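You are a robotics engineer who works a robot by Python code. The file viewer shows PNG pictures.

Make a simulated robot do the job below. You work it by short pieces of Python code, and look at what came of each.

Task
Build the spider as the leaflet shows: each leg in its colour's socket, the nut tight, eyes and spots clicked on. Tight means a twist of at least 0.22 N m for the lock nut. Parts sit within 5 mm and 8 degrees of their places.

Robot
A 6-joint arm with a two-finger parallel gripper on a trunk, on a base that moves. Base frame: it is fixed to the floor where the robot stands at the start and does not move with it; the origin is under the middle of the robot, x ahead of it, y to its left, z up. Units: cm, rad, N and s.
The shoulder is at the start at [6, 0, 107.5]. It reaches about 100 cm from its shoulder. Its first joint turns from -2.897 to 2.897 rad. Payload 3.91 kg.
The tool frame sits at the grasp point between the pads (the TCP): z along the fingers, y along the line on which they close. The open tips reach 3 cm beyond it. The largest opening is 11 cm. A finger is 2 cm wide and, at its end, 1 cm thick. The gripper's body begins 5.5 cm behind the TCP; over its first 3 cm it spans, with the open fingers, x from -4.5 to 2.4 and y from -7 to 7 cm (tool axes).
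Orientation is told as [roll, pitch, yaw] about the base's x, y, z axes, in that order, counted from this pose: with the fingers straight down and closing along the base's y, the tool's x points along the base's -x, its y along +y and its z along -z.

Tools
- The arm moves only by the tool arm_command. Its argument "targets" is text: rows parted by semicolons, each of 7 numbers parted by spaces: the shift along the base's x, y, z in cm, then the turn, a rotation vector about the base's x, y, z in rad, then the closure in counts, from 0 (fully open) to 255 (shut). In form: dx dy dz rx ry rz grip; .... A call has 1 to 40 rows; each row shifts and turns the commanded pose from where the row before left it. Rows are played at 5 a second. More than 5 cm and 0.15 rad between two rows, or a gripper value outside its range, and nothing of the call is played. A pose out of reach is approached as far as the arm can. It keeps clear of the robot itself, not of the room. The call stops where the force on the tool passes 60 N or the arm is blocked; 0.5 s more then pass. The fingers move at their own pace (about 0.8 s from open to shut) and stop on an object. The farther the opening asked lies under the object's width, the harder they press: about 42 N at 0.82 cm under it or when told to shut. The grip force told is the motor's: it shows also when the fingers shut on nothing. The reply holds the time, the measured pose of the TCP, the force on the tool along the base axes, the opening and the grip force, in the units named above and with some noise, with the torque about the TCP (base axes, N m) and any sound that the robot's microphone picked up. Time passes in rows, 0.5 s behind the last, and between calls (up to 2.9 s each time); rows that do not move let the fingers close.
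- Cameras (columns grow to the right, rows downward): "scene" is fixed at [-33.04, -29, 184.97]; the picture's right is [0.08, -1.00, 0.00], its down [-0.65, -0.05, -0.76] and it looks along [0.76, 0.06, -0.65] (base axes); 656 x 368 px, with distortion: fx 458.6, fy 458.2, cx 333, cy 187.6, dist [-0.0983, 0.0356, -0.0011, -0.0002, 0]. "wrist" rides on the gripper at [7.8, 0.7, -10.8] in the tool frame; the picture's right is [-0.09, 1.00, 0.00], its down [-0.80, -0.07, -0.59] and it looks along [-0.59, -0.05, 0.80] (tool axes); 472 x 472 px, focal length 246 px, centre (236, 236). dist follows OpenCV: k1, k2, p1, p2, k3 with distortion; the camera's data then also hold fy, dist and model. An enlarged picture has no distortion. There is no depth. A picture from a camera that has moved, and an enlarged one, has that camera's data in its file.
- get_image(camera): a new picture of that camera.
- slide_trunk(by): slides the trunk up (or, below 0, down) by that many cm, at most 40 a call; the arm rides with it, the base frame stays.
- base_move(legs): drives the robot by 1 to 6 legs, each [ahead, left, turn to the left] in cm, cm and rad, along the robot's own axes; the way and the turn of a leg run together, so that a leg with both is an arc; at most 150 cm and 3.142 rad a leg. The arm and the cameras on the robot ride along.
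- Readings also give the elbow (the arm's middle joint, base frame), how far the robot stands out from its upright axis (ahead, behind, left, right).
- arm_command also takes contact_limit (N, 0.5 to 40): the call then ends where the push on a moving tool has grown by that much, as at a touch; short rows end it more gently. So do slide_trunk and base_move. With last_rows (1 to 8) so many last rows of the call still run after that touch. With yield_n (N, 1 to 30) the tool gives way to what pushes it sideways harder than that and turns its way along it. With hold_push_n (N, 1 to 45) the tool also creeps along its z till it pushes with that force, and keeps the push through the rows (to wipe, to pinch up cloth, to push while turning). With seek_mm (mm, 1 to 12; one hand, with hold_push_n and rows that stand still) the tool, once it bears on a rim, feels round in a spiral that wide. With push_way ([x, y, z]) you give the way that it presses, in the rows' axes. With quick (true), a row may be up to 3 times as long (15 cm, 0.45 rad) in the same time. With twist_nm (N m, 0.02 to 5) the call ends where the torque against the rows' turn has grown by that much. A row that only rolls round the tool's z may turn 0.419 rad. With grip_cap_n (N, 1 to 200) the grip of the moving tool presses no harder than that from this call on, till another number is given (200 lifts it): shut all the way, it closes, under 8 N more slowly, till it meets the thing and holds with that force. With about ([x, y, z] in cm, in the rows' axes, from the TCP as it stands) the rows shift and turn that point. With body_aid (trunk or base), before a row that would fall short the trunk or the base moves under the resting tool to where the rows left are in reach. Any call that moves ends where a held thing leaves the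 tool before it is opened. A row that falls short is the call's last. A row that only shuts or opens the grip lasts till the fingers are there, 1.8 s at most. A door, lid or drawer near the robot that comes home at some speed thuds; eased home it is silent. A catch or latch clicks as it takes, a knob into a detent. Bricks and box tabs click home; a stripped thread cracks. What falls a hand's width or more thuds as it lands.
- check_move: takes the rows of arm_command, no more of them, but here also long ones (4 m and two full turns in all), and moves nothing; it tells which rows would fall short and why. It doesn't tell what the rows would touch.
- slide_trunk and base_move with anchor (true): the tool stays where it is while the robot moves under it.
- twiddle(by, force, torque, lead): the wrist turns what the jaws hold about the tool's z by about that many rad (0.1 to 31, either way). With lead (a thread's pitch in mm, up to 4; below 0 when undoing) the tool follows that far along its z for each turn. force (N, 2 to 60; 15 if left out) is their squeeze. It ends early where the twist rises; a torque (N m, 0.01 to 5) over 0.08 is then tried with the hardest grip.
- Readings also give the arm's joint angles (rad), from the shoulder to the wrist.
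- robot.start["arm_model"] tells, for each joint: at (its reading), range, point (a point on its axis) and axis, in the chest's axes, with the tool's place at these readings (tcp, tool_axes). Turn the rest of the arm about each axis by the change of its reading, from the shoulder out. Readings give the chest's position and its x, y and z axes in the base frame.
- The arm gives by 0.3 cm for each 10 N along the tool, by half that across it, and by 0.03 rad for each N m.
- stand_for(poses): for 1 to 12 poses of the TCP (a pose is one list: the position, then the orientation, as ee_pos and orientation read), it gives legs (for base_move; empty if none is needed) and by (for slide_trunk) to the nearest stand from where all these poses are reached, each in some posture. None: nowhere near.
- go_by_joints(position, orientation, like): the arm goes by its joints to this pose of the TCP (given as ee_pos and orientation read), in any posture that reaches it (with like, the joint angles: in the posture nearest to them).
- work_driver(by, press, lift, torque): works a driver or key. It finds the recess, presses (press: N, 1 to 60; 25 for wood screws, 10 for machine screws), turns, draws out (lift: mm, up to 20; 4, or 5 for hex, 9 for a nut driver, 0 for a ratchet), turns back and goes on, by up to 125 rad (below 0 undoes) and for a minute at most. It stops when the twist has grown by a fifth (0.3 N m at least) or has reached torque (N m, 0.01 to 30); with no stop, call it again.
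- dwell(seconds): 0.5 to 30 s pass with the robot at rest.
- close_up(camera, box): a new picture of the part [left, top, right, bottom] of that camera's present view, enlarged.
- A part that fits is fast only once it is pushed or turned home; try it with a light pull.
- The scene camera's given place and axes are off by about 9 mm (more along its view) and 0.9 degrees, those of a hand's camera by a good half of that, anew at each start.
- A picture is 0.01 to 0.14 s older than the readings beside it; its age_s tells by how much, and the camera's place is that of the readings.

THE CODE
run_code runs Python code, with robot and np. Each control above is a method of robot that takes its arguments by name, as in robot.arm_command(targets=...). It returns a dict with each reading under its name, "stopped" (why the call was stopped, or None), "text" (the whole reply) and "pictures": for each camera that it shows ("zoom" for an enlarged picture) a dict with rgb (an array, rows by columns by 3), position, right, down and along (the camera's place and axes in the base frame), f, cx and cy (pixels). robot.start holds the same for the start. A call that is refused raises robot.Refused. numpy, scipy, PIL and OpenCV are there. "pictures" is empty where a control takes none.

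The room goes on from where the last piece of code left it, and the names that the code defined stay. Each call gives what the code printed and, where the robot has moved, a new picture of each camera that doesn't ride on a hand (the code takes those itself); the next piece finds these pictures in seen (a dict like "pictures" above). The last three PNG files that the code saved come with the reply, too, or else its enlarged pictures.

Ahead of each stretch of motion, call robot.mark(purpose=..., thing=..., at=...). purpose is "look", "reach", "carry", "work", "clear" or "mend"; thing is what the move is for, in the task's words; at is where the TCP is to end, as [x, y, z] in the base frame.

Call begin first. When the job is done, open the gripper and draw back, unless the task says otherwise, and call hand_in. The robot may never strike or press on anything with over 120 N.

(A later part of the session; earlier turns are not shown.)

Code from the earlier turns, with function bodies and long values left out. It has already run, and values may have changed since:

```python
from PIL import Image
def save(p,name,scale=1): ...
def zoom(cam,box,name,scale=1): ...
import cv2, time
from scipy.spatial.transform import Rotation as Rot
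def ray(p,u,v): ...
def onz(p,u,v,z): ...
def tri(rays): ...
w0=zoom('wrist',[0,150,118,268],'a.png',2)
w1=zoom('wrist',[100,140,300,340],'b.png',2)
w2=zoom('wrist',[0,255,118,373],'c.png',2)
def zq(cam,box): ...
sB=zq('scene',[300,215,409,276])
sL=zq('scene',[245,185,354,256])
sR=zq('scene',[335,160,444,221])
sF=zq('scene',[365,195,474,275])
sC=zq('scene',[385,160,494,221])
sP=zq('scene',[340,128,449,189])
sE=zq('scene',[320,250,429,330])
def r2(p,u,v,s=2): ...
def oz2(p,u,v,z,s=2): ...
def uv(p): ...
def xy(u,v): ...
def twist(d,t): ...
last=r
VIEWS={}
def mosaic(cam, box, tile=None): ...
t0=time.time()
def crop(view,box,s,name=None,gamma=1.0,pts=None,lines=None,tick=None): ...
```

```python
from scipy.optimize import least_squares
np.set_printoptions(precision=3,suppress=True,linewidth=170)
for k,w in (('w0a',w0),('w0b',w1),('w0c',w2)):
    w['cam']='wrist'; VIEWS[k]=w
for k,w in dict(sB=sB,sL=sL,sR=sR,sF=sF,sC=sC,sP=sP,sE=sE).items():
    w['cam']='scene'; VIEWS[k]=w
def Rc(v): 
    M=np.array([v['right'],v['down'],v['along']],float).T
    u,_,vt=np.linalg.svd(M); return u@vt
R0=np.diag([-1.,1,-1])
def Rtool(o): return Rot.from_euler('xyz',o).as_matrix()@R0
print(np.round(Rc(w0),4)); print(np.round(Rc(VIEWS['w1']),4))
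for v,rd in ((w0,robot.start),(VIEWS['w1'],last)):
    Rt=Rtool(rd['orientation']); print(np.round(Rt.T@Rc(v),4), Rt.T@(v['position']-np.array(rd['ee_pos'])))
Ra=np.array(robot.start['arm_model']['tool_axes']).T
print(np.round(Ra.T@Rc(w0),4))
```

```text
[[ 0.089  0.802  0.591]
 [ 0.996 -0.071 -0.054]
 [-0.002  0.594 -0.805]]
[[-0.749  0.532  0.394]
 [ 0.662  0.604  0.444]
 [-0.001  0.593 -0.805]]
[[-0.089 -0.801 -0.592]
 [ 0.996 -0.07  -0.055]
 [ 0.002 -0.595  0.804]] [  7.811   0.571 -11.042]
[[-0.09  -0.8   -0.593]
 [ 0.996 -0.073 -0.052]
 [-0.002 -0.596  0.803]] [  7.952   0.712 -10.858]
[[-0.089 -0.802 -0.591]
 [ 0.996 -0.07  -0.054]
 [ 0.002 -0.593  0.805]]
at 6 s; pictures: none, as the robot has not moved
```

```python
a=np.radians(5.1); t_=np.radians(36.4)
Rz=Rot.from_euler('z',a).as_matrix()
XR=Rz@np.array([[0,1,0],[-np.cos(t_),0,-np.sin(t_)],[-np.sin(t_),0,np.cos(t_)]]).T; Xt=np.array([7.83,0.68,-10.85])
print(XR)
STOP={'w0a':'0','w0b':'0','w0c':'0','w1':'1','w1f':'1','s1':'1'}
STOPVIEW={'0':'w0a','1':'w1'}
def toolpose_given(v):
    R=Rc(v)@XR.T; return R,np.array(v['position'])-R@Xt
CAL=dict(w=np.zeros(6),s=np.zeros(6),stop={})
def toolpose(stop,cal=None):
    cal=cal or CAL
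    R,p=toolpose_given(VIEWS[STOPVIEW[stop]]); e=cal['stop'].get(stop)
    if e is not None: R=Rot.from_rotvec(e[:3]).as_matrix()@R; p=p+e[3:]
    return R,p
def campose(name,cal=None):
    cal=cal or CAL; v=VIEWS[name]
    if v['cam']=='scene':
        R=Rc(v); return R@Rot.from_rotvec(cal['s'][:3]).as_matrix(), v['position']+R@cal['s'][3:]
    R,p=toolpose(STOP[name],cal)
    return R@XR@Rot.from_rotvec(cal['w'][:3]).as_matrix(), p+R@(Xt+cal['w'][3:])
def proj(name,X,cal=None,cp=None):
    v=VIEWS[name]; R,p=cp or campose(name,cal); c=(np.asarray(X,float)-p)@R
    return np.stack([v['cx']+v['f']*c[...,0]/c[...,2],v['cy']+v['f']*c[...,1]/c[...,2]],-1)
def vray(name,u,v_):
    v=VIEWS[name]; R,p=campose(name); d=R@np.array([(u-v['cx'])/v['f'],(v_-v['cy'])/v['f'],1]); return p,d/np.linalg.norm(d)
def vz(name,u,v_,z):
    o,d=vray(name,u,v_); return o+d*(z-o[2])/d[2]
OBS=[]  # (view,point,u,v,sigma)
def add(view,org,s,d,sig=1.0):
    for k,p in d.items():
        p=np.array(p,float); p=p.mean(0) if p.ndim==2 else p
        OBS[:]=[o for o in OBS if not(o[0]==view and o[1]==k)]
        OBS.append((view,k,org[0]+p[0]/s,org[1]+p[1]/s,sig))
add('w1',(1030,880),3,dict(Op=[(340,281),(217,398),(349,521),(466,405)],Gp=[(160,516),(140,674),(310,710),(331,550)],Pp=[(170,802),(249,938),(394,886),(318,745)],Yp=[(417,911),(487,1108)],
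 Om=[(840,255),(753,391),(904,489),(993,352)],Gm=[(927,518),(993,669),(1153,615),(1090,459)],Pm=[(995,707),(957,856),(1118,890),(1157,742)],Ym=[(940,881),(817,977),(927,1085),(1046,990)],bolt=(585,1026)),0.7)
add('s1',(500,580),6,dict(Ym=[(176,470),(357,482),(345,616),(160,603)],Pm=[(190,710),(344,646),(436,757),(282,822)],Gm=[(462,779),(629,830),(556,936),(386,886)],Om=[(664,837),(845,816),(880,943),(700,966)],
 Yp=[(545,233),(665,293)],Pp=[(820,207),(975,260),(908,364),(748,312)],Gp=[(937,391),(1082,330),(1178,440),(1033,501)],Op=[(1041,527),(1220,538),(1213,670),(1032,661)],bolt=(707,88)),0.4)
add('w1',(1030,460),3,dict(Fp=[(85,150),(292,135),(327,374),(124,388)],Fm=[(549,115),(757,100),(782,341),(577,358)],Hs=[(391,799),(635,783),(666,1042),(427,1059)]),0.7)
add('sB',(0,0),2,dict(Fm=[(818,607),(861,573),(909,604),(866,638)],Fp=[(906,527),(947,494),(994,524),(953,558)],Hs=[(704,472),(753,432),(814,470),(766,510)],As=[(158,103),(208,66),(260,99),(211,137)]),0.5)
add('w0a',(0,0),2,dict(As=[(430,697),(516,730),(501,782),(416,749)],Ym=[(37,531),(103,521),(143,583),(77,589)],Yp=[(21,684),(69,660),(111,704),(75,727)]),0.8)
add('w1',(0,0),0.75,dict(As=(970,1056),reye1=(1253,88),geye1=(478,167),Y2knee=(338,861),Y2ank=(314,656),O2knee=(62,1087),O2ank=(263,1031),G1knee=(349,1191),ab1=(125,668),ab2=(169,747),ab3=(209,820),O1foot=(1349,1111),Y1foot=(1021,1104),bcL=(1362,1142)),2.0)
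add('s1',(0,0),1,dict(Y2knee=(878,464),Y2ank=(960,564),ab1=(1022,492),ab2=(983,470),ab3=(944,449),reye1=(772,1107)),1.2)
add('sR',(0,0),2,dict(G1knee=(349,158),O2knee=(680,107),O2ank=(546,290)),0.8)
add('w0c',(0,0),2,dict(G1knee=(211,614),O2knee=(131,676),O2ank=(231,485)),1.5)
add('sL',(0,0),2,dict(bcL=(135,692),O1foot=(211,708),O1ank=(291,515),Y1foot=(640,441)),0.8)
add('w0b',(0,0),2,dict(bcL=(300,190),O1foot=(224,188),O1ank=(145,325)),1.2)
OBS[:]=[o for o in OBS if o[1]!='geye1']
# tool-fixed points
add('w1f',(200,60),3,{'T:Ln':(622,243),'T:Lf':(757,698)},1.5); add('w1f',(1380,0),3,{'T:Rn':(214,176),'T:Rf':(138,662)},1.5)
add('s1',(530,280),3.5,{'T:Ln':(903,595),'T:Lf':(772,524),'T:s4':(470,478),'T:s3':(593,383),'T:s2':(876,160),'T:s1':(990,75),'T:led':(721,134)},0.7)
VIEWS['w1r']=dict(robot.get_image(camera='wrist')['pictures']['wrist'],cam='wrist'); STOP['w1r']='1'
add('w1r',(0,0),2,{'T:s1':(200,581),'T:s2':(332,573),'T:s3':(670,553),'T:s4':(818,545),'T:led':(568,718)},0.7)
def toolpts(g):
    hw,zt=g
    return {'T:Ln':[hw,-5.5,zt],'T:Lf':[-hw,-5.5,zt],'T:Rn':[hw,5.5,zt],'T:Rf':[-hw,5.5,zt]}
PT={}
def BA(verbose=True,spos=0.04,srot=0.0012):
    global CAL
    fixed=toolpts([1,3])
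    cnt={}
    for o in OBS: cnt[o[1]]=cnt.get(o[1],0)+1
    names=[k for k in cnt if k not in fixed and cnt[k]>1]; obs=[o for o in OBS if o[1] in names or o[1] in fixed]
    stops=sorted({STOP[o[0]] for o in obs if o[0] in STOP})
    for k in names:
        if k not in PT:
            X=tri([vray(o[0],o[2],o[3]) for o in obs if o[1]==k])[0]
            if k.startswith('T:'): R,p=toolpose([STOP[o[0]] for o in obs if o[1]==k][0]); X=R.T@(X-p)
            PT[k]=X
    x0=np.concatenate([CAL['w'],CAL['s'],[1,3]]+[CAL['stop'].get(s,np.zeros(6)) for s in stops]+[PT[k] for k in names])
    def un(x):
        cal=dict(w=x[:6],s=x[6:12],stop={s:x[14+6*i:20+6*i] for i,s in enumerate(stops)}); o=14+6*len(stops)
        pts={k:x[o+3*i:o+3*i+3] for i,k in enumerate(names)}; pts.update(toolpts(x[12:14])); return cal,pts
    def f(x):
        cal,pts=un(x); cp={v:campose(v,cal) for v in {o[0] for o in obs}}; tp={s:toolpose(s,cal) for s in stops}; r=[]
        for v,k,u,w,sg in obs:
            X=np.array(pts[k])
            if k.startswith('T:'): R,p=tp[STOP[v]]; X=R@X+p
            r+=list((proj(v,X,cp=cp[v])-[u,w])/sg)
        r+=list(x[:6]/([.006]*3+[.35]*3))+list(x[6:12]/([.01]*3+[.6,.6,1.0]))+[(x[12]-1)/.1,(x[13]-3)/.08]
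        for s in stops: r+=list(cal['stop'][s]/([srot]*3+[spos]*3))
        return np.array(r)
    s=least_squares(f,x0,loss='soft_l1',f_scale=2.0,x_scale='jac'); cal,pts=un(s.x); CAL=cal; PT.update({k:np.array(v) for k,v in pts.items()})
    sd=np.sqrt(np.diag(np.linalg.pinv(s.jac.T@s.jac)))
    if verbose:
        print('cost',s.cost,'n',len(obs)); print('w',cal['w'][:3]*1000,cal['w'][3:],'sd',sd[:3]*1000,sd[3:6]); print('s',cal['s'][:3]*1000,cal['s'][3:],'sd',sd[6:9]*1000,sd[9:12]); print('finger',s.x[12:14],sd[12:14])
        for k in stops: print(' stop',k,cal['stop'][k][:3]*1000,cal['stop'][k][3:])
        r=s.fun[:2*len(obs)].reshape(-1,2)
        for o,e in zip(obs,r):
            if np.abs(e).max()>2: print('  big',o[0],o[1],e*o[4])
    return {k:sd[14+6*len(stops)+3*i:][:3] for i,k in enumerate(names)}
SD=BA()
for k in SD: print(k,PT[k],SD[k])
```

```text
[[-0.089 -0.802 -0.591]
 [ 0.996 -0.072 -0.053]
 [ 0.    -0.593  0.805]]
cost 20.55654030521516 n 76
w [ 2.088  1.493 -3.13 ] [-0.182 -0.598 -0.447] sd [3.094 2.194 1.334] [0.047 0.042 0.084]
s [ 0.804  5.988 -5.695] [ 0.029 -0.172  1.078] sd [2.718 2.552 2.383] [0.296 0.306 0.242]
finger [0.963 3.018] [0.009 0.079]
 stop 0 [ 0.611  0.333 -0.6  ] [-0.001 -0.002 -0.01 ]
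 stop 1 [-0.064 -0.376  0.555] [-0.     0.002  0.011]
  big w0b bcL [-1.206  2.676]
Op [ 58.336 -28.576  88.172] [0.071 0.078 0.134]
Gp [ 60.36  -27.925  88.125] [0.075 0.08  0.138]
Pp [ 61.576 -26.272  88.233] [0.076 0.081 0.14 ]
Yp [ 61.684 -24.181  88.188] [0.066 0.082 0.133]
Om [ 54.992 -25.947  88.141] [0.065 0.077 0.127]
Gm [ 55.051 -23.869  88.246] [0.065 0.078 0.127]
Pm [ 56.39  -22.194  88.094] [0.066 0.08  0.129]
Ym [ 58.382 -21.6    88.126] [0.062 0.082 0.127]
bolt [ 58.323 -25.085  93.669] [0.063 0.066 0.124]
Fp [ 52.053 -35.838  87.133] [0.068 0.079 0.133]
Fm [ 49.53  -33.887  87.112] [0.066 0.078 0.127]
Hs [ 53.504 -31.379  86.942] [0.068 0.079 0.132]
As [ 64.317 -17.335  87.11 ] [0.072 0.089 0.139]
reye1 [ 38.518 -33.429  82.459] [0.084 0.094 0.148]
Y2knee [ 73.002 -37.663  89.618] [0.459 0.103 0.499]
Y2ank [ 70.054 -42.213  85.676] [0.257 0.116 0.336]
O2knee [ 89.734 -39.787  89.602] [0.17  0.119 0.208]
O2ank [ 85.255 -36.24   86.354] [0.15  0.114 0.206]
G1knee [ 82.523 -30.501  92.799] [0.129 0.091 0.174]
ab1 [ 72.747 -45.194  88.497] [0.298 0.132 0.346]
ab2 [ 74.207 -43.233  88.542] [0.379 0.133 0.416]
ab3 [ 75.752 -41.287  88.5  ] [0.501 0.134 0.522]
O1foot [56.277 -0.085 81.202] [0.093 0.115 0.175]
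Y1foot [ 67.86  -10.705  81.14 ] [0.157 0.127 0.224]
bcL [57.013  2.365 80.748] [0.102 0.119 0.185]
O1ank [59.024 -2.292 86.413] [0.113 0.102 0.182]
T:s4 [ 2.208  4.595 -6.216] [0.043 0.034 0.085]
T:s3 [ 2.213  2.509 -6.205] [0.046 0.032 0.087]
T:s2 [ 2.199 -2.519 -6.195] [0.076 0.057 0.109]
T:s1 [ 2.262 -4.527 -6.246] [0.114 0.115 0.143]
T:led [ 2.355  0.652 -8.614] [0.056 0.035 0.085]
at 6 s; pictures: none, as the robot has not moved
```

```python
def sheet(items,name,cols=None):
    ims=[crop(*it[:3],**(it[3] if len(it)>3 else {'gamma':0.6})) for it in items]
    cols=cols or len(ims); W=max(i.width for i in ims); Hh=max(i.height for i in ims)
    S=Image.new('RGB',(W*cols,Hh*((len(ims)+cols-1)//cols)))
    for i,im in enumerate(ims): S.paste(im,((i%cols)*W,(i//cols)*Hh))
    S.save(name)
sheet([('w1',[540,1080,700,1220],4),('w1',[410,1280,570,1420],4),('w1',[930,1440,1090,1580],4),('w1',[1380,1460,1540,1600],4)],'a.png',2)
sheet([('s1',[265,570,345,650],8),('s1',[480,435,560,515],8),('s1',[780,485,860,565],8),('s1',[1235,295,1315,375],8)],'b.png',2)
sheet([('sR',[200,145,280,225],8),('sP',[460,115,540,195],8),('w0c',[25,35,125,135],6.4),('w0c',[25,150,125,250],6.4)],'c.png',2)
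```

```text
at 6 s; pictures: a.png, b.png, c.png
```

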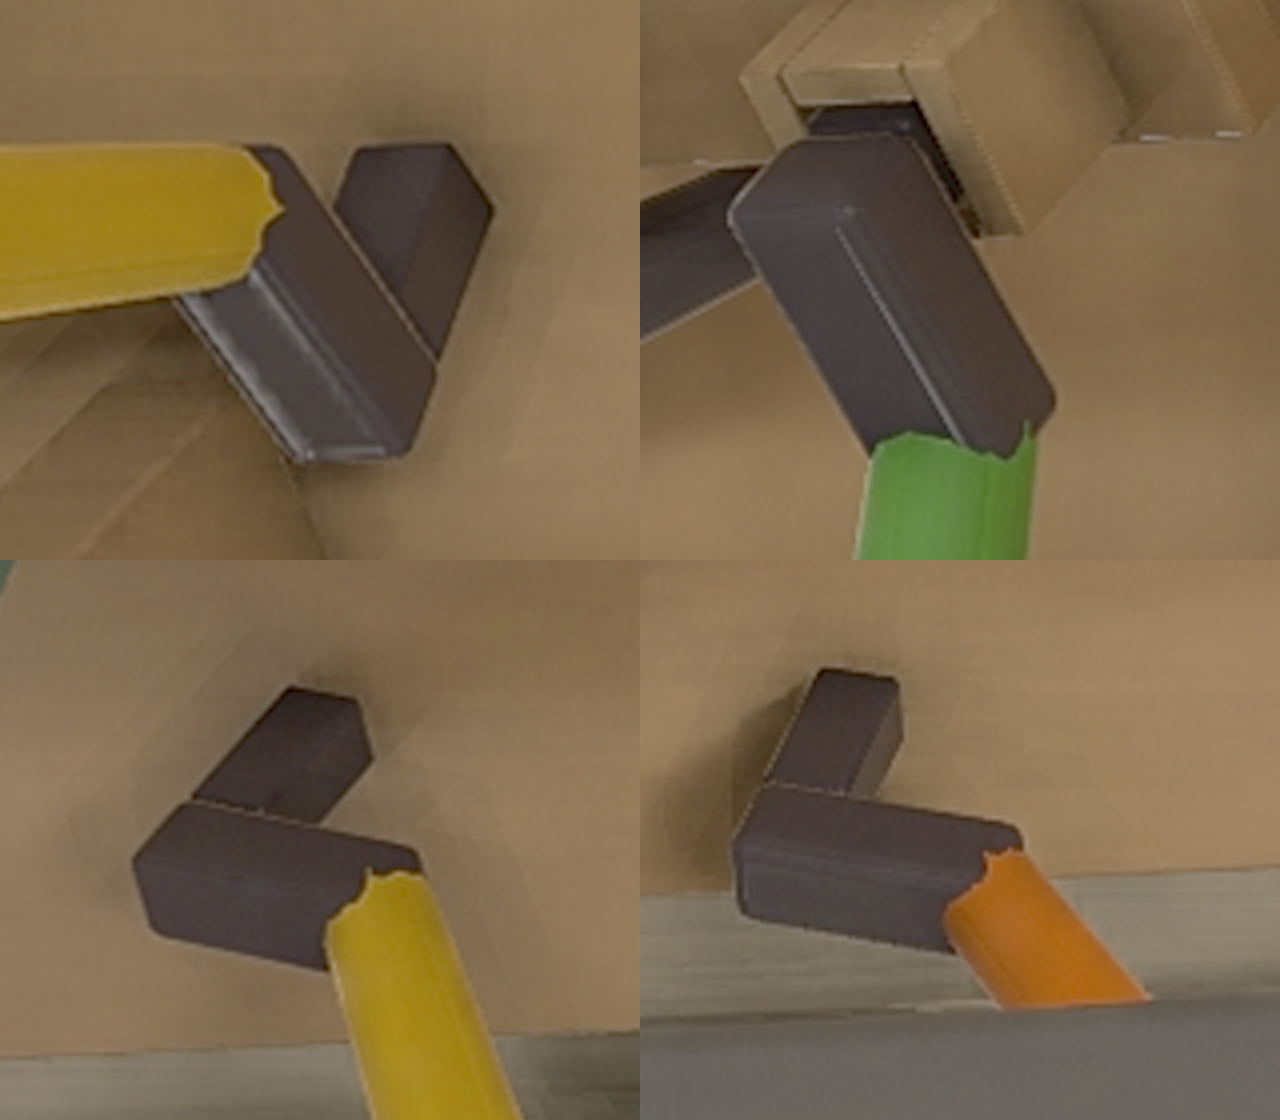

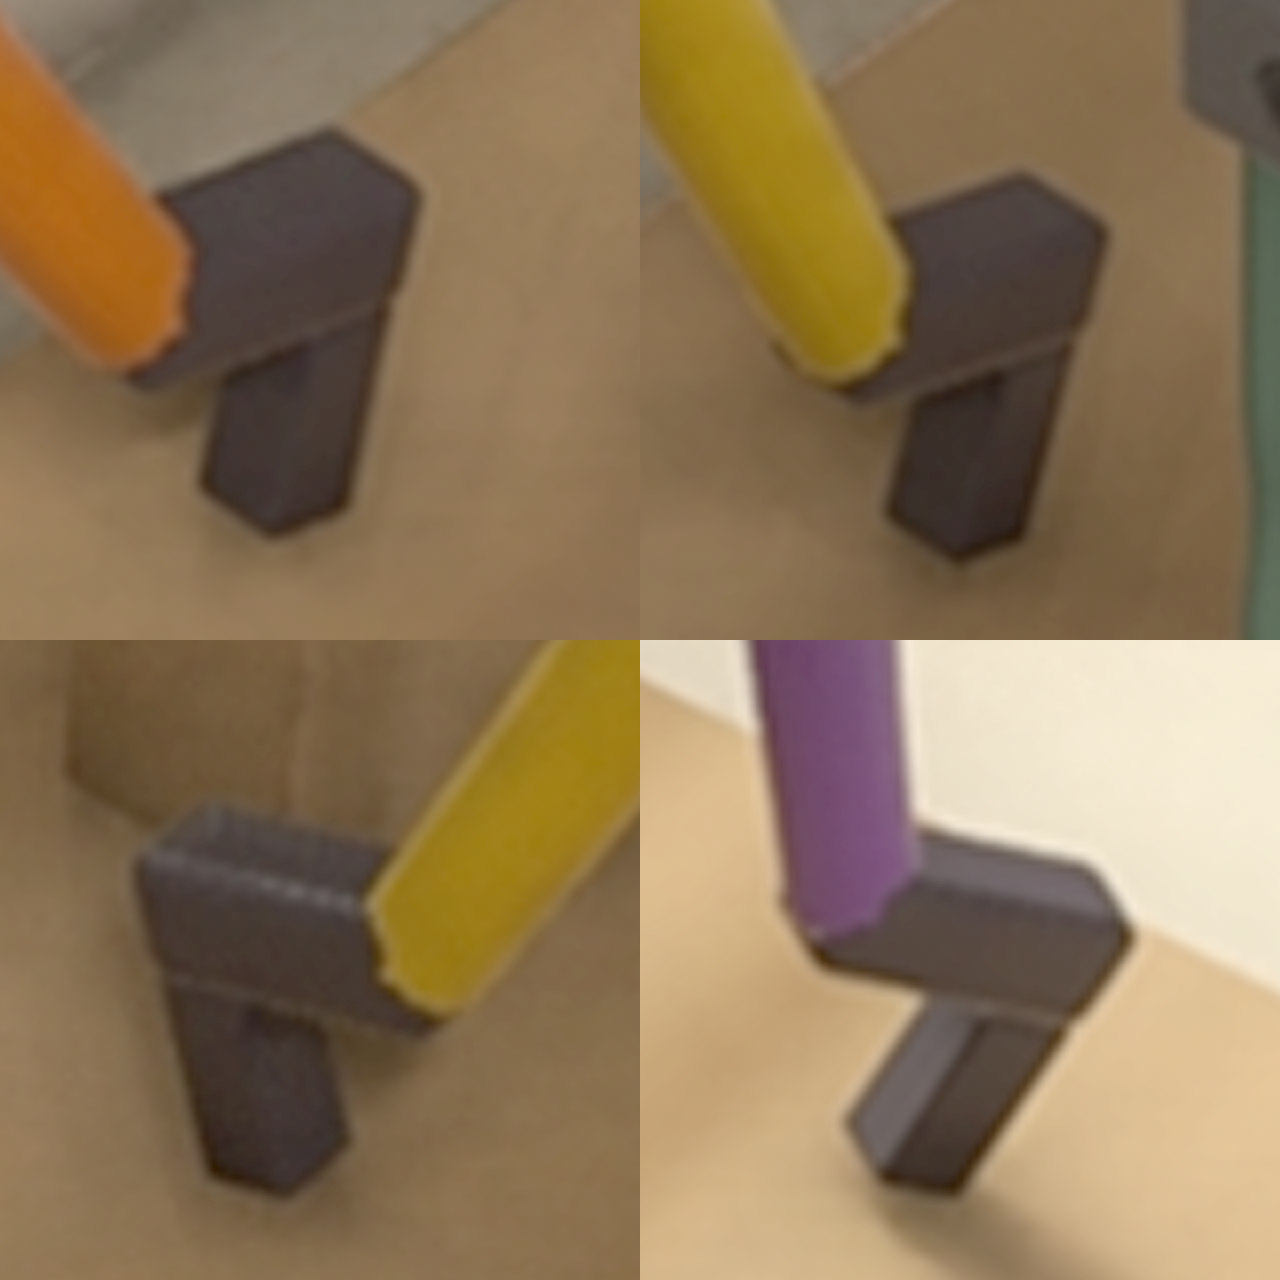

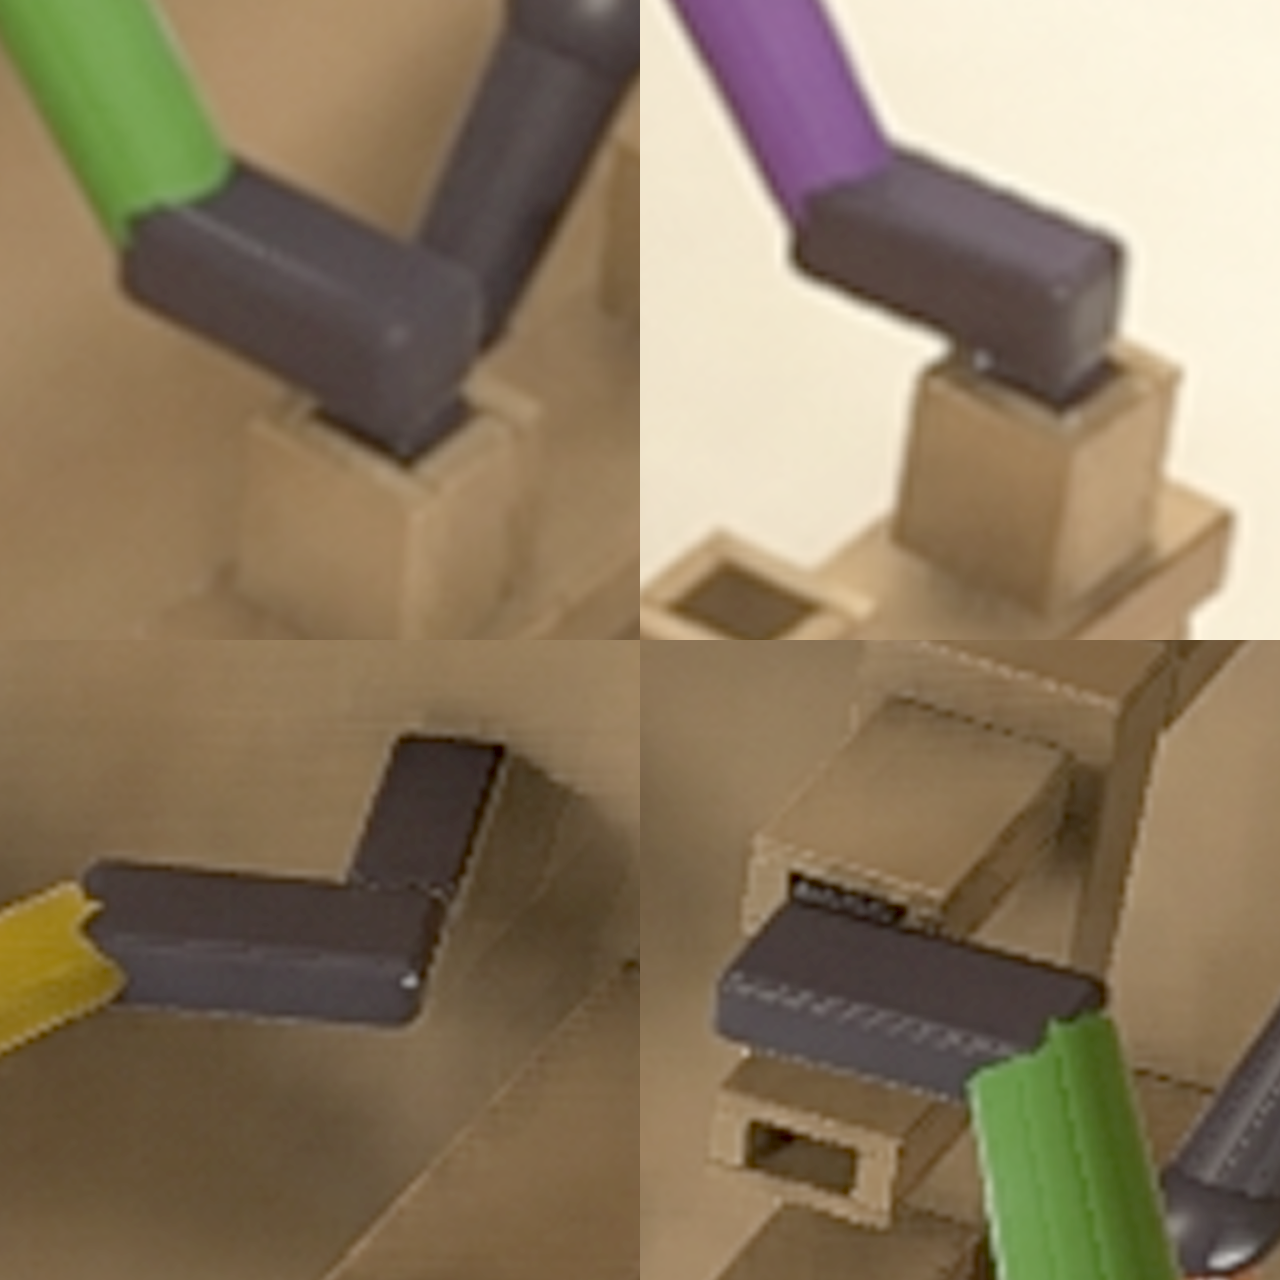

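```python
from scipy.ndimage import map_coordinates, gaussian_filter1d
import itertools
BOXE=[(ax,s1,s2) for ax in range(3) for s1 in(-1,1) for s2 in(-1,1)]
def samples(prims,C):
    Xs=[];Ts=[];Ms=[];Is=[]
    for i,p in enumerate(prims):
        if p[0]=='box':
            _,c,R,h=p[:4]; ts=np.linspace(-.72,.72,6); cl=R.T@(C-c)
            for ax,s1,s2 in BOXE:
                a1,a2=(ax+1)%3,(ax+2)%3; L=np.zeros((len(ts),3)); L[:,ax]=ts*h[ax]; L[:,a1]=s1*h[a1]; L[:,a2]=s2*h[a2]
                v1=s1*cl[a1]>h[a1]; v2=s2*cl[a2]>h[a2]
                if len(p)>4 and p[4]>0:  # rounded edges: silhouette on the fillet
                    rr=p[4]; q=np.array([s1*(h[a1]-rr),s2*(h[a2]-rr)]); d=np.array([cl[a1],cl[a2]])-q; n=np.array([d[1],-d[0]])/np.linalg.norm(d)
                    if n@[s1,s2]<0: n=-n
                    if v1!=v2: L[:,a1],L[:,a2]=q+rr*n
                Xs.append(L@R.T+c); Ts.append(np.tile(R[:,ax],(len(ts),1))); Ms.append(np.full(len(ts),v1!=v2)); Is.append(np.full(len(ts),i))
        elif p[0]=='sph':
            _,c,r=p; d=C-c; D=np.linalg.norm(d); d=d/D; e1=np.cross(d,[0.3,0.5,0.81]); e1/=np.linalg.norm(e1); e2=np.cross(d,e1); an=np.linspace(0,2*np.pi,24,endpoint=False)
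            Xs.append(c+d*r*r/D+r*np.sqrt(1-(r/D)**2)*(np.outer(np.cos(an),e1)+np.outer(np.sin(an),e2))); Ts.append(np.outer(-np.sin(an),e1)+np.outer(np.cos(an),e2)); Ms.append(np.ones(24,bool)); Is.append(np.full(24,i))
        elif p[0]=='cone':
            _,a,b,ra,rb=p; ax=(b-a)/np.linalg.norm(b-a); ts=np.linspace(0.03,.97,12); c=a+np.outer(ts,b-a); r=ra+ts*(rb-ra)
            d=C-c; d=d-np.outer(d@ax,ax); D=np.linalg.norm(d,axis=1)[:,None]; d=d/D; e=np.cross(ax,d); k=np.clip(r[:,None]/D,0,.99)
            for s in(-1,1):
                Xs.append(c+r[:,None]*(d*k+s*e*np.sqrt(1-k*k))); Ts.append(np.tile(ax,(12,1))); Ms.append(np.ones(12,bool)); Is.append(np.full(12,i))
        elif p[0]=='poly':
            Q=np.array(p[1]); ts=np.linspace(.15,.85,5)
            for j in range(len(Q) if (len(p)<3 or p[2]) else len(Q)-1):
                a,b=Q[j],Q[(j+1)%len(Q)]; Xs.append(a+np.outer(ts,b-a)); Ts.append(np.tile((b-a)/np.linalg.norm(b-a),(5,1))); Ms.append(np.ones(5,bool)); Is.append(np.full(5,i))
        elif p[0]=='circ':
            _,c,R,r=p[:4]; an=np.linspace(0,2*np.pi,36,endpoint=False); n=np.outer(np.cos(an),R[:,0])+np.outer(np.sin(an),R[:,1])
            Xs.append(c+r*n); Ts.append(np.outer(-np.sin(an),R[:,0])+np.outer(np.cos(an),R[:,1])); Is.append(np.full(36,i))
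            side=p[4] if len(p)>4 else 0
            Ms.append(np.ones(36,bool) if side==0 else side*np.sum(n*(C-c-r*n),1)>0)
    return np.concatenate(Xs),np.concatenate(Ts),np.concatenate(Ms),np.concatenate(Is)
def hullpts(p,C):
    if p[0]=='box': return np.array([p[1]+p[2]@(np.array(s)*p[3]) for s in itertools.product((-1,1),repeat=3)])
    if p[0] in('sph','cone'): return samples([p],C)[0]
    return None
def lab(name):
    v=VIEWS[name]
    if 'lab' not in v:
        g=(255*(v['rgb']/255.)**0.8).astype(np.uint8); v['lab']=cv2.cvtColor(g,cv2.COLOR_RGB2LAB)
    return v['lab']
def match(name,prims,w,occ=(),thr=2.5):
    cp=campose(name); X,T,M,I=samples(prims,cp[1]); q=proj(name,X,cp=cp); t=proj(name,X+0.01*T,cp=cp)-q; t/=np.linalg.norm(t,axis=1)[:,None]+1e-12; n=np.stack([-t[:,1],t[:,0]],1)
    L=lab(name); Hh,W=L.shape[:2]; M=M&(q[:,0]>w+3)&(q[:,0]<W-w-3)&(q[:,1]>w+3)&(q[:,1]<Hh-w-3)&(((X-cp[1])@cp[0][:,2])>1)
    for j,p in enumerate(list(prims)+list(occ)):
        h=hullpts(p,cp[1])
        if h is None: continue
        if ((h-cp[1])@cp[0][:,2]).min()<0.3: continue
        hq=cv2.convexHull(proj(name,h,cp=cp).astype(np.float32)); dep=np.linalg.norm(h.mean(0)-cp[1])
        for k in np.where(M&(I!=j))[0]:
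            if cv2.pointPolygonTest(hq,(float(q[k,0]),float(q[k,1])),True)>-2:
                if (j<len(prims) and prims[I[k]][0] in('box','sph','cone')) or np.linalg.norm(X[k]-cp[1])>dep-0.3: M[k]=False
    idx=np.where(M)[0]
    if len(idx)==0: return idx,np.zeros((0,2)),np.zeros((0,2)),np.zeros(0)
    s=np.arange(-w-2,w+2.01,0.5); prof=0
    for o in(-1.5,0,1.5):
        Pq=q[idx,None,:]+s[None,:,None]*n[idx,None,:]+o*t[idx,None,:]-0.5
        prof=prof+cv2.remap(L,Pq[...,0].astype(np.float32),Pq[...,1].astype(np.float32),cv2.INTER_LINEAR).astype(np.float32)/3
    g=np.linalg.norm(gaussian_filter1d(prof,1.6,axis=1,order=1),axis=2)*2
    sc=g*np.exp(-0.5*(s/(w*0.9))**2); sc[:,:3]=0; sc[:,-3:]=0; k=sc.argmax(1); ar=np.arange(len(idx))
    for _ in range(3):
        k=np.clip(k+(g[ar,k+1]>g[ar,k])*1-(g[ar,k-1]>g[ar,k])*1,1,len(s)-2)
    a,b,c=g[ar,k-1],g[ar,k],g[ar,k+1]; off=s[k]+0.5*np.clip(0.5*(a-c)/(a-2*b+c-1e-9),-1,1); ok=b>thr
    return idx[ok],(q[idx]+off[:,None]*n[idx])[ok],n[idx][ok],np.minimum(b[ok]/8,1)
def efit(model,x0,views,ws=(8,5,3,2.5),prior=None,occ=None,verbose=True,wv=None,xp=None):
    x=np.array(x0,float); xp=x.copy() if xp is None else np.array(xp,float); cps={v:campose(v) for v in views}
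    for w in ws:
        pr=model(x); ms={v:match(v,pr,w*(1.0 if VIEWS[v]['cam']=='wrist' else 0.7),(occ or {}).get(v,())) for v in views}
        def f(x,split=False):
            pr=model(x); r=[]
            for v in views:
                idx,q,n,wt=ms[v]; X=samples(pr,cps[v][1])[0][idx]; r.append(np.sum((proj(v,X,cp=cps[v])-q)*n,1)*wt*((wv or {}).get(v,1)))
            if split: return r
            if prior is not None: r.append((x-xp)/np.array(prior))
            return np.concatenate(r)
        s=least_squares(f,x,loss='cauchy',f_scale=max(0.6,w/4),x_scale='jac',max_nfev=15); x=s.x
    if verbose: print('  fit',{v:(len(r),round(float(np.median(np.abs(r))),2) if len(r) else None) for v,r in zip(views,f(x,True))})
    return x
def overlay(name,prims,s=None,pad=25,box=None,gamma=0.7,size=640,occ=()):
    cp=campose(name); X,T,M,I=samples(prims,cp[1]); q=proj(name,X,cp=cp)[M]; Hh,W=VIEWS[name]['rgb'].shape[:2]
    if box is None: box=[max(q[:,0].min()-pad,0),max(q[:,1].min()-pad,0),min(q[:,0].max()+pad,W),min(q[:,1].max()+pad,Hh)]
    box=[int(b) for b in box]; s=s or size/max(box[2]-box[0],box[3]-box[1]); im=crop(name,box,s,gamma=gamma); a=np.array(im)
    for p in q:
        if np.abs(p).max()<1e5: cv2.circle(a,(int(((p[0]-box[0])*s-.5)*16),int(((p[1]-box[1])*s-.5)*16)),20,(0,255,255),-1,cv2.LINE_AA,4)
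    return Image.fromarray(a)
def tile(ims,name,cols=None):
    cols=cols or len(ims); W=max(i.width for i in ims); Hh=max(i.height for i in ims); S=Image.new('RGB',(W*cols,Hh*((len(ims)+cols-1)//cols)))
    for i,im in enumerate(ims): S.paste(im,((i%cols)*W,(i//cols)*Hh))
    S.save(name)
# leg: frame at the peg's bottom centre, x outward, z up
SH=dict(pw=.38,pl=1.8,h0=-.42,h1=2.4,hw=.48,hh=1.0,fx=2.15,fz=2.4,fr=.55,kx=5.2,kz=7.1,kr=.68,ax=9.3,az=2.0,ar=.55,tx=11.5,tz=-4.6,tr=.28,t0=.45)
def legprims(R,p,S):
    Wd=lambda x,z: p+R@np.array([x,0,z])
    return [('box',Wd(0,S['pl']/2),R,np.array([S['pw'],S['pw'],S['pl']/2]),0.05),('box',Wd((S['h0']+S['h1'])/2,S['pl']+S['hh']/2),R,np.array([(S['h1']-S['h0'])/2,S['hw'],S['hh']/2]),0.12),
     ('cone',Wd(S['fx'],S['fz']),Wd(S['kx'],S['kz']),S['fr'],S['fr']),('sph',Wd(S['kx'],S['kz']),S['kr']),('cone',Wd(S['kx'],S['kz']),Wd(S['ax'],S['az']),S['fr'],S['fr']),
     ('sph',Wd(S['ax'],S['az']),S['ar']),('cone',Wd(S['ax'],S['az']),Wd(S['tx'],S['tz']),S['t0'],S['tr'])]
def legR(yaw,tilt,roll=0): return Rot.from_euler('ZYX',[yaw,-tilt,roll]).as_matrix()
# first guesses from picked points
ZB=80.9
pg=tri([vray('w1',540+445/4,1080+190/4),vray('s1',780+272/8,485+(1160-640)/8)]); print('Y2 peg',pg)
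print('Y2 foot',tri([vray('w1',344/.75,500/.75),vray('s1',1006,661)]),vz('s1',1006,661,ZB+.2),vz('w1',344/.75,502/.75,ZB+.2))
print('O1 peg',tri([vray('w1',1380+(862-640)/4,1460+(705-560)/4),vray('s1',265+276/8,570+495/8)]))
print('Y1 peg',tri([vray('w1',930+332/4,1440+(722-560)/4),vray('s1',480+(957-640)/8,435+520/8)]))
print('G1 hip corner',tri([vray('w1',410+(790-640)/4,1280+210/4),vray('sR',200+435/8,145+305/8)]), vz('sR',101,196.5,ZB+.2))
print('O1 knee/ank',[(z,vz('s1',235,553,z)) for z in (89.4,89.6,89.8)],PT['O1ank'],PT['O1foot'])
```

```text
Y2 peg (array([ 74.874, -34.888,  81.412]), [0.05200033413387143, 0.052000334133873304])
Y2 foot (array([ 67.152, -44.899,  81.731]), [0.008298819178205475, 0.008298819178211085]) [ 67.767 -45.005  81.1  ] [ 67.555 -45.025  81.1  ]
O1 peg (array([66.605, -8.094, 81.12 ]), [0.00015843721917973902, 0.0001584372191636197])
Y1 peg (array([ 77.435, -18.711,  81.334]), [0.029915679441384867, 0.02991567944138584])
G1 hip corner (array([ 78.248, -35.029,  89.547]), [0.005314421135825099, 0.005314421135825967]) [ 86.121 -26.819  81.1  ]
O1 knee/ank [(89.4, array([63.802, -5.742, 89.4  ])), (89.6, array([63.6  , -5.791, 89.6  ])), (89.8, array([63.398, -5.839, 89.8  ]))] [59.024 -2.292 86.413] [56.277 -0.085 81.202]
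at 6 s; pictures: none, as the robot has not moved
```

```python
SH.update(kx=6.1,kz=6.1,ax=9.9,az=0.6,tx=11.1,tz=-5.7,fx=2.1,fz=2.3)
SK=list(SH)
def legmodel_shape(x): return legprims(legR(*x[3:6]),x[:3],dict(zip(SK,x[6:])))
def ptfit(x0,picks,S):
    def f(x):
        R=legR(*x[3:6]); r=[]
        for v,loc,u,w in picks:
            r+=list(proj(v,x[:3]+R@np.array(loc(dict(zip(SK,x[6:])))))-[u,w])
        return np.concatenate([r,(x[6:]-x0[6:])/0.3,[x[5]/0.003]])
    return least_squares(f,x0).x
kn=lambda S:[S['kx'],0,S['kz']]; an=lambda S:[S['ax'],0,S['az']]; ft=lambda S:[S['tx'],0,S['tz']]; pb=lambda S:[0,0,0]; hi=lambda S:[S['h0'],0,S['pl']+S['hh']]
sv=[SH[k] for k in SK]
xY2=ptfit(np.array([74.9,-34.9,81.1,np.radians(-126),.47,0]+sv),[('w1',kn,338/.75,861/.75),('s1',kn,878,464),('w1',an,314/.75,656/.75),('s1',an,960,564),('w1',ft,344/.75,502/.75),('s1',ft,1006,661),('w1',pb,540+445/4,1080+185/4),('s1',pb,780+272/8,485+522/8),('w0c',pb,25+450/6.4,35+105/6.4),('w0c',hi,25+412/6.4,35+360/6.4),('w1',hi,540+350/4,1080+458/4),('s1',hi,780+175/8,485+192/8)],SH)
xG1=ptfit(np.array([78.5,-34.7,86.8,np.radians(47),0,0]+sv),[('w1',kn,349/.75,1191/.75),('sR',kn,349/2,158/2),('w0c',kn,211/2,614/2),('sR',an,238/2,247/2),('sR',ft,101,196.5),('w1',hi,410+150/4,1280+210/4),('sR',hi,200+435/8,145+305/8),('w0c',hi,25+82/6.4,150+365/6.4)],SH)
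pri=[1,1,1,.2,.2,.03]+[.15]*len(SK)
res={}
for n,x,vs in (('Y2',xY2,['w1','s1','w0c']),('G1',xG1,['w1','sR','w0c'])):
    print(n,x[:3],np.degrees(x[3:6]),dict(zip(SK,np.round(x[6:],2))))
    x=efit(legmodel_shape,x,vs,prior=pri); res[n]=x
    print(n,x[:3],np.degrees(x[3:6]),{k:round(float(a),2) for k,a in zip(SK,x[6:])})
tile([overlay(v,legmodel_shape(res['Y2'])) for v in ('w1','s1')],'a.png'); tile([overlay(v,legmodel_shape(res['G1'])) for v in ('w1','sR','w0c')],'b.png')
```

```text
Y2 [ 75.096 -34.923  81.094] [-126.9     25.848   -0.131] {'pw': np.float64(0.38), 'pl': np.float64(1.73), 'h0': np.float64(0.08), 'h1': np.float64(2.4), 'hw': np.float64(0.48), 'hh': np.float64(0.93), 'fx': np.float64(2.1), 'fz': np.float64(2.3), 'fr': np.float64(0.55), 'kx': np.float64(6.76), 'kz': np.float64(6.12), 'kr': np.float64(0.68), 'ax': np.float64(10.29), 'az': np.float64(0.62), 'ar': np.float64(0.55), 'tx': np.float64(11.4), 'tz': np.float64(-5.38), 'tr': np.float64(0.28), 't0': np.float64(0.45)}
  fit {'w1': (115, 0.3), 's1': (113, 0.44), 'w0c': (52, 0.23)}
Y2 [ 75.082 -34.998  81.143] [-128.786   20.76     0.151] {'pw': 0.37, 'pl': 1.64, 'h0': -0.35, 'h1': 2.05, 'hw': 0.44, 'hh': 0.96, 'fx': 2.05, 'fz': 2.35, 'fr': 0.59, 'kx': 6.22, 'kz': 6.68, 'kr': 0.75, 'ax': 10.33, 'az': 1.95, 'ar': 0.6, 'tx': 12.43, 'tz': -5.38, 'tr': 0.2, 't0': 0.5}
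G1 [ 78.853 -35.231  86.7  ] [51.933  1.38  -0.084] {'pw': np.float64(0.38), 'pl': np.float64(1.46), 'h0': np.float64(0.28), 'h1': np.float64(2.4), 'hw': np.float64(0.48), 'hh': np.float64(0.66), 'fx': np.float64(2.1), 'fz': np.float64(2.3), 'fr': np.float64(0.55), 'kx': np.float64(6.14), 'kz': np.float64(5.91), 'kr': np.float64(0.68), 'ax': np.float64(9.67), 'az': np.float64(0.74), 'ar': np.float64(0.55), 'tx': np.float64(10.59), 'tz': np.float64(-5.31), 'tr': np.float64(0.28), 't0': np.float64(0.45)}
  fit {'w1': (83, 0.41), 'sR': (107, 0.39), 'w0c': (95, 0.35)}
G1 [ 78.969 -35.134  86.192] [53.45  -0.011  0.982] {'pw': 0.4, 'pl': 1.61, 'h0': 0.02, 'h1': 2.43, 'hw': 0.44, 'hh': 1.0, 'fx': 2.17, 'fz': 2.25, 'fr': 0.57, 'kx': 5.86, 'kz': 6.53, 'kr': 0.74, 'ax': 9.12, 'az': 1.76, 'ar': 0.62, 'tx': 10.55, 'tz': -5.32, 'tr': 0.2, 't0': 0.51}
at 6 s; pictures: a.png, b.png
```

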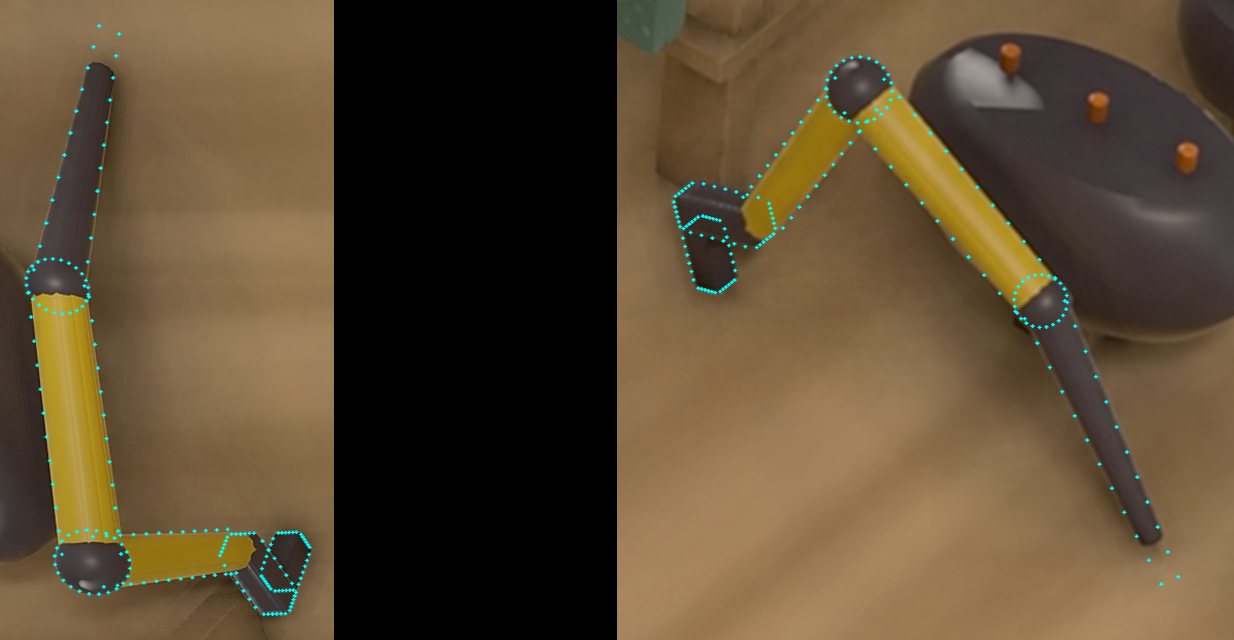

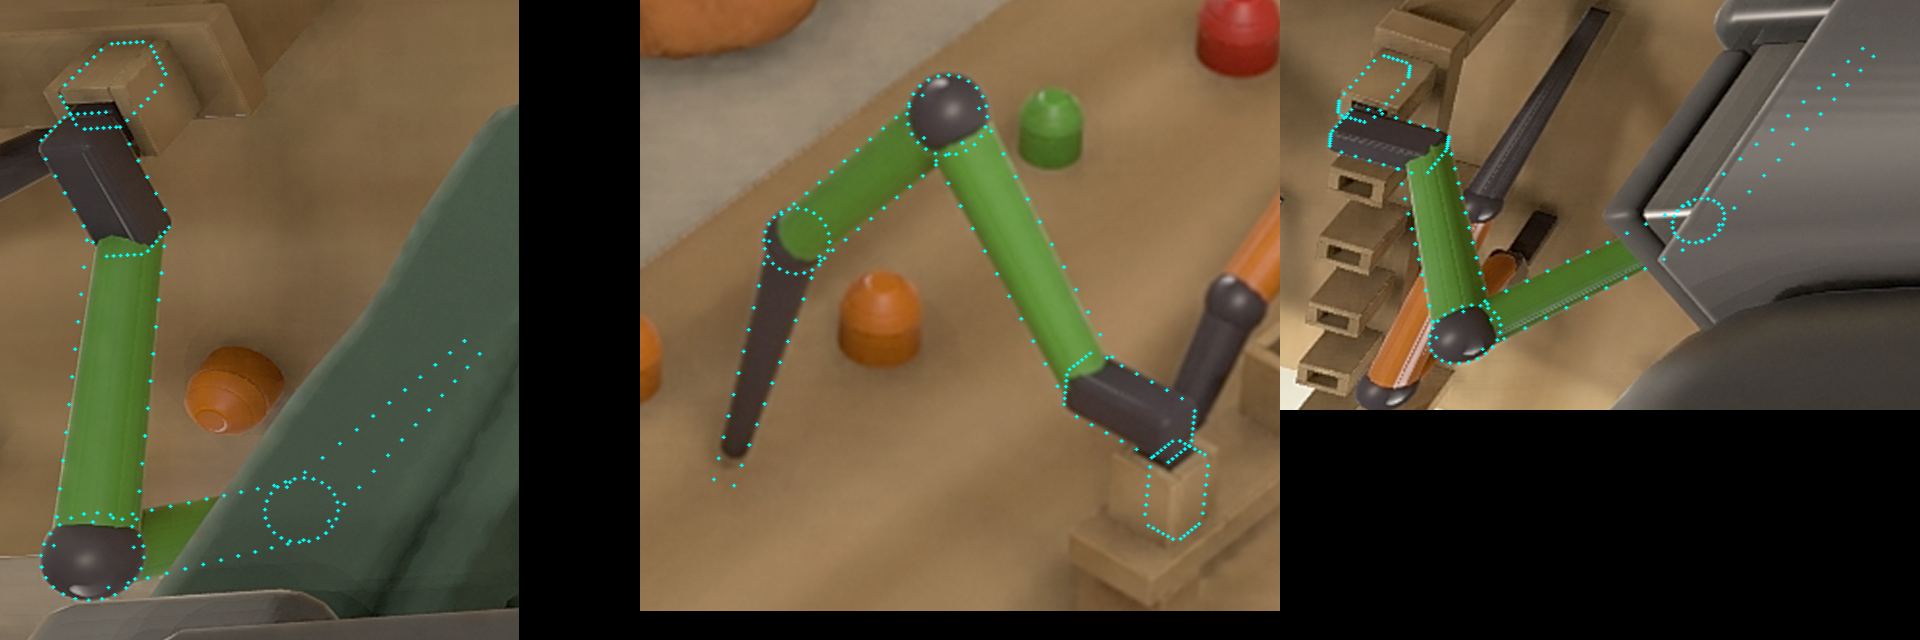

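```python
def legprims(R,p,S):
    Wd=lambda x,z: p+R@np.array([x,0,z])
    return [('box',Wd(0,S['pl']/2),R,np.array([S['pw'],S['pw'],S['pl']/2]),0.05),('box',Wd((S['h0']+S['h1'])/2,S['pl']+S['hh']/2),R,np.array([(S['h1']-S['h0'])/2,S['hw'],S['hh']/2]),0.12),
     ('cone',Wd(S['fx'],S['fz']),Wd(S['kx'],S['kz']),S['fr'],S['fr']),('sph',Wd(S['kx'],S['kz']),S['kr']),('cone',Wd(S['kx'],S['kz']),Wd(S['ax'],S['az']),S['fr'],S['fr']*.95),
     ('sph',Wd(S['ax'],S['az']),S['ar']),('cone',Wd(S['ax'],S['az']),Wd(S['tx'],S['tz']),S['t0'],S['tr']),('sph',Wd(S['tx'],S['tz']),S['tr'])]
def sq(c,yaw,h,h2=None):
    R=Rot.from_euler('z',yaw).as_matrix(); h2=h2 or h; return [c+R@np.array([a*h,b*h2,0]) for a,b in((1,1),(-1,1),(-1,-1),(1,-1))]
BK=dict(x=58.35,y=-25.08,z=88.16,yaw=np.radians(-127.8),r=3.48,a0=np.radians(38),da=np.radians(35),hi=.42,ho=.72,hx=7.95,hz=-1.2,hhi=.6,hho=.9,axx=-9.8,az=-1.05,fx=12.35,fy=1.6,fz=-1.03,fhi=.42,fho=.72,tx=0,ty=0)
def bodyframe(B): return Rot.from_rotvec([B['tx'],B['ty'],0]).as_matrix()@Rot.from_euler('z',B['yaw']).as_matrix(),np.array([B['x'],B['y'],B['z']])
def sockets(B):
    R,c=bodyframe(B); o={}
    for i,col in enumerate('OGPY'):
        for s,sd in((1,'p'),(-1,'m')):
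            a=s*(B['a0']+i*B['da']); o[col+sd]=(c+R@np.array([np.cos(a),np.sin(a),0])*B['r'],B['yaw']+a,B['hi'],B['ho'])
    o['H']=(c+R@[B['hx'],0,B['hz']],B['yaw'],B['hhi'],B['hho']); o['A']=(c+R@[B['axx'],0,B['az']],B['yaw'],B['hhi'],B['hho'])
    o['Fp']=(c+R@[B['fx'],B['fy'],B['fz']],B['yaw'],B['fhi'],B['fho']); o['Fm']=(c+R@[B['fx'],-B['fy'],B['fz']],B['yaw'],B['fhi'],B['fho'])
    return o
def bodyprims(B,only=None):
    pr=[]
    for k,(c,yaw,hi,ho) in sockets(B).items():
        if only is None or k in only: pr+=[('poly',sq(c,yaw,hi)),('poly',sq(c,yaw,ho))]
    return pr
BKK=list(BK)
xb=efit(lambda x:bodyprims(dict(zip(BKK,x))),[BK[k] for k in BKK],['w1','s1','w0a'],ws=(5,4,3,2.5),prior=[.3,.3,.3,.05,.2,.05,.05]+[.15]*13+[.002,.002])
BK=dict(zip(BKK,xb)); print({k:round(float(np.degrees(v) if k in('yaw','a0','da','tx','ty') else v),3) for k,v in BK.items()})
tile([overlay('w1',bodyprims(BK),size=1100),overlay('s1',bodyprims(BK),size=1100)],'a.png')
SH.update(pw=.38,pl=1.65,h0=-.4,h1=2.05,hw=.45,hh=.97,fx=2.0,fz=2.3,fr=.575,kr=.75,ar=.6,tr=.25,t0=.5,kx=6.2,kz=6.68,ax=10.3,az=1.95,tx=12,tz=-4.2)
LS={c:dict(SH) for c in 'OGPY'}; LS['G'].update(kx=5.48,kz=6.58,ax=8.74,az=1.8,tx=10,tz=-4.6); LS['P']=dict(LS['G'])
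FK=['kx','kz','ax','az','tx','tz']
def legm(col): return lambda x: legprims(legR(*x[3:6]),x[:3],dict(LS[col],**dict(zip(FK,x[6:]))))
def ptfit(col,x0,picks,zfix=None,ps=0.3):
    x0=np.array(list(x0)+[LS[col][k] for k in FK])
    def f(x):
        R=legR(*x[3:6]); r=[]; S=dict(LS[col],**dict(zip(FK,x[6:])))
        for v,loc,u,w in picks: r+=list(proj(v,x[:3]+R@np.array(loc(S)))-[u,w])
        if zfix is not None: r+=[(x[2]-zfix-.13)/.03,((x[:3]+R@ft(S))[2]-zfix-.25)/.03]
        return np.concatenate([r,(x[6:]-x0[6:])/ps,[x[5]/0.003]])
    return least_squares(f,x0).x
LX={}
LX['Y2']=np.array([75.08,-35.0,81.14,np.radians(-128.8),np.radians(20.8),0]+[LS['Y'][k] for k in FK])
LX['O1']=ptfit('O',[66.6,-8.1,81.1,np.radians(142),.36,0],[('s1',kn,235,553),('s1',an,154,657),('w0b',an,72.5,162.5),('s1',ft,109,768),('w0b',ft,112,94),('w1',ft,1349/.75,1111/.75),('s1',pb,265+276/8,570+500/8),('w1',pb,1380+222/4,1460+145/4),('s1',hi,265+375/8,570+160/8),('w1',hi,1380+100/4,1460+325/4)],ZB)
LX['Y1']=ptfit('Y',[77.4,-18.7,81.1,np.radians(140),.36,0],[('s1',kn,473,416),('s1',an,399,513),('w1',an,936/.75,1178/.75),('s1',ft,353,614),('w1',ft,1021/.75,1104/.75),('s1',pb,480+317/8,435+525/8),('w1',pb,930+332/4,1440+162/4),('s1',hi,480+425/8,435+200/8),('w1',hi,930+143/4,1440+335/4)],ZB)
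LX['O2']=ptfit('O',[92.5,-42,81.1,np.radians(142),.36,0],[('sR',kn,340,53.5),('w0c',kn,65.5,338),('w1',kn,62/.75,1087/.75),('sR',an,273,145),('w0c',an,115.5,242.5),('w1',an,263/.75,1031/.75),('w0c',ft,176,141),('w0c',pb,147,245)],ZB)
for n,vs in (('Y2',['w1','s1','w0c']),('O1',['w1','s1','w0b']),('Y1',['w1','s1']),('O2',['w1','sR','w0c'])):
    LX[n]=x=efit(legm(n[0]),LX[n],vs,ws=(5,3,2.5),prior=[1,1,.3,.2,.05,.005]+[.2]*6)
    print(n,x[:3],uv(x),np.degrees(x[3:6]),x[6:],'foot',x[:3]+legR(*x[3:6])@[x[10],0,x[11]])
tile([overlay(v,legm('O')(LX['O1'])) for v in ('w1','s1')]+[overlay('s1',legm('Y')(LX['Y1']))],'b.png'); tile([overlay(v,legm('O')(LX['O2'])) for v in ('w1','sR','w0c')],'c.png')
```

```text
fit {'w1': (480, 0.13), 's1': (478, 0.27), 'w0a': (140, 0.28)}
{'x': 58.353, 'y': -25.077, 'z': 88.131, 'yaw': -127.665, 'r': 3.486, 'a0': 38.133, 'da': 34.939, 'hi': 0.433, 'ho': 0.724, 'hx': 7.967, 'hz': -0.999, 'hhi': 0.634, 'hho': 0.919, 'axx': -9.761, 'az': -1.052, 'fx': 12.359, 'fy': 1.596, 'fz': -0.98, 'fhi': 0.433, 'fho': 0.723, 'tx': 0.207, 'ty': -0.293}
  fit {'w1': (135, 0.66), 's1': (125, 0.5), 'w0c': (49, 0.35)}
Y2 [ 75.098 -35.006  81.131] [37.964 22.798] [-128.101   20.213    0.014] [ 6.089  6.683 10.209  1.921 11.929 -3.995] foot [ 67.339 -44.902  81.503]
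  fit {'w1': (78, 0.42), 's1': (126, 0.24), 'w0b': (61, 0.47)}
O1 [66.612 -8.061 81.068] [14.93 39.15] [142.463  18.159   0.099] [ 6.172  6.774 10.592  2.086 12.463 -3.844] foot [56.268 -0.122 81.3  ]
  fit {'w1': (104, 0.37), 's1': (128, 0.3)}
Y1 [ 77.562 -18.649  81.143] [30.051 37.324] [141.123  19.291   0.378] [ 5.896  6.734 10.142  1.965 11.95  -3.894] foot [ 67.764 -10.782  81.415]
  fit {'w1': (85, 0.48), 'sR': (94, 0.52), 'w0c': (105, 0.5)}
O2 [ 92.499 -41.964  81.113] [56.036 27.76 ] [142.203  21.781   0.157] [ 6.508  6.457 10.615  1.455 11.877 -4.48 ] foot [ 82.462 -34.195  81.36 ]
at 6 s; pictures: b.png, c.png
```

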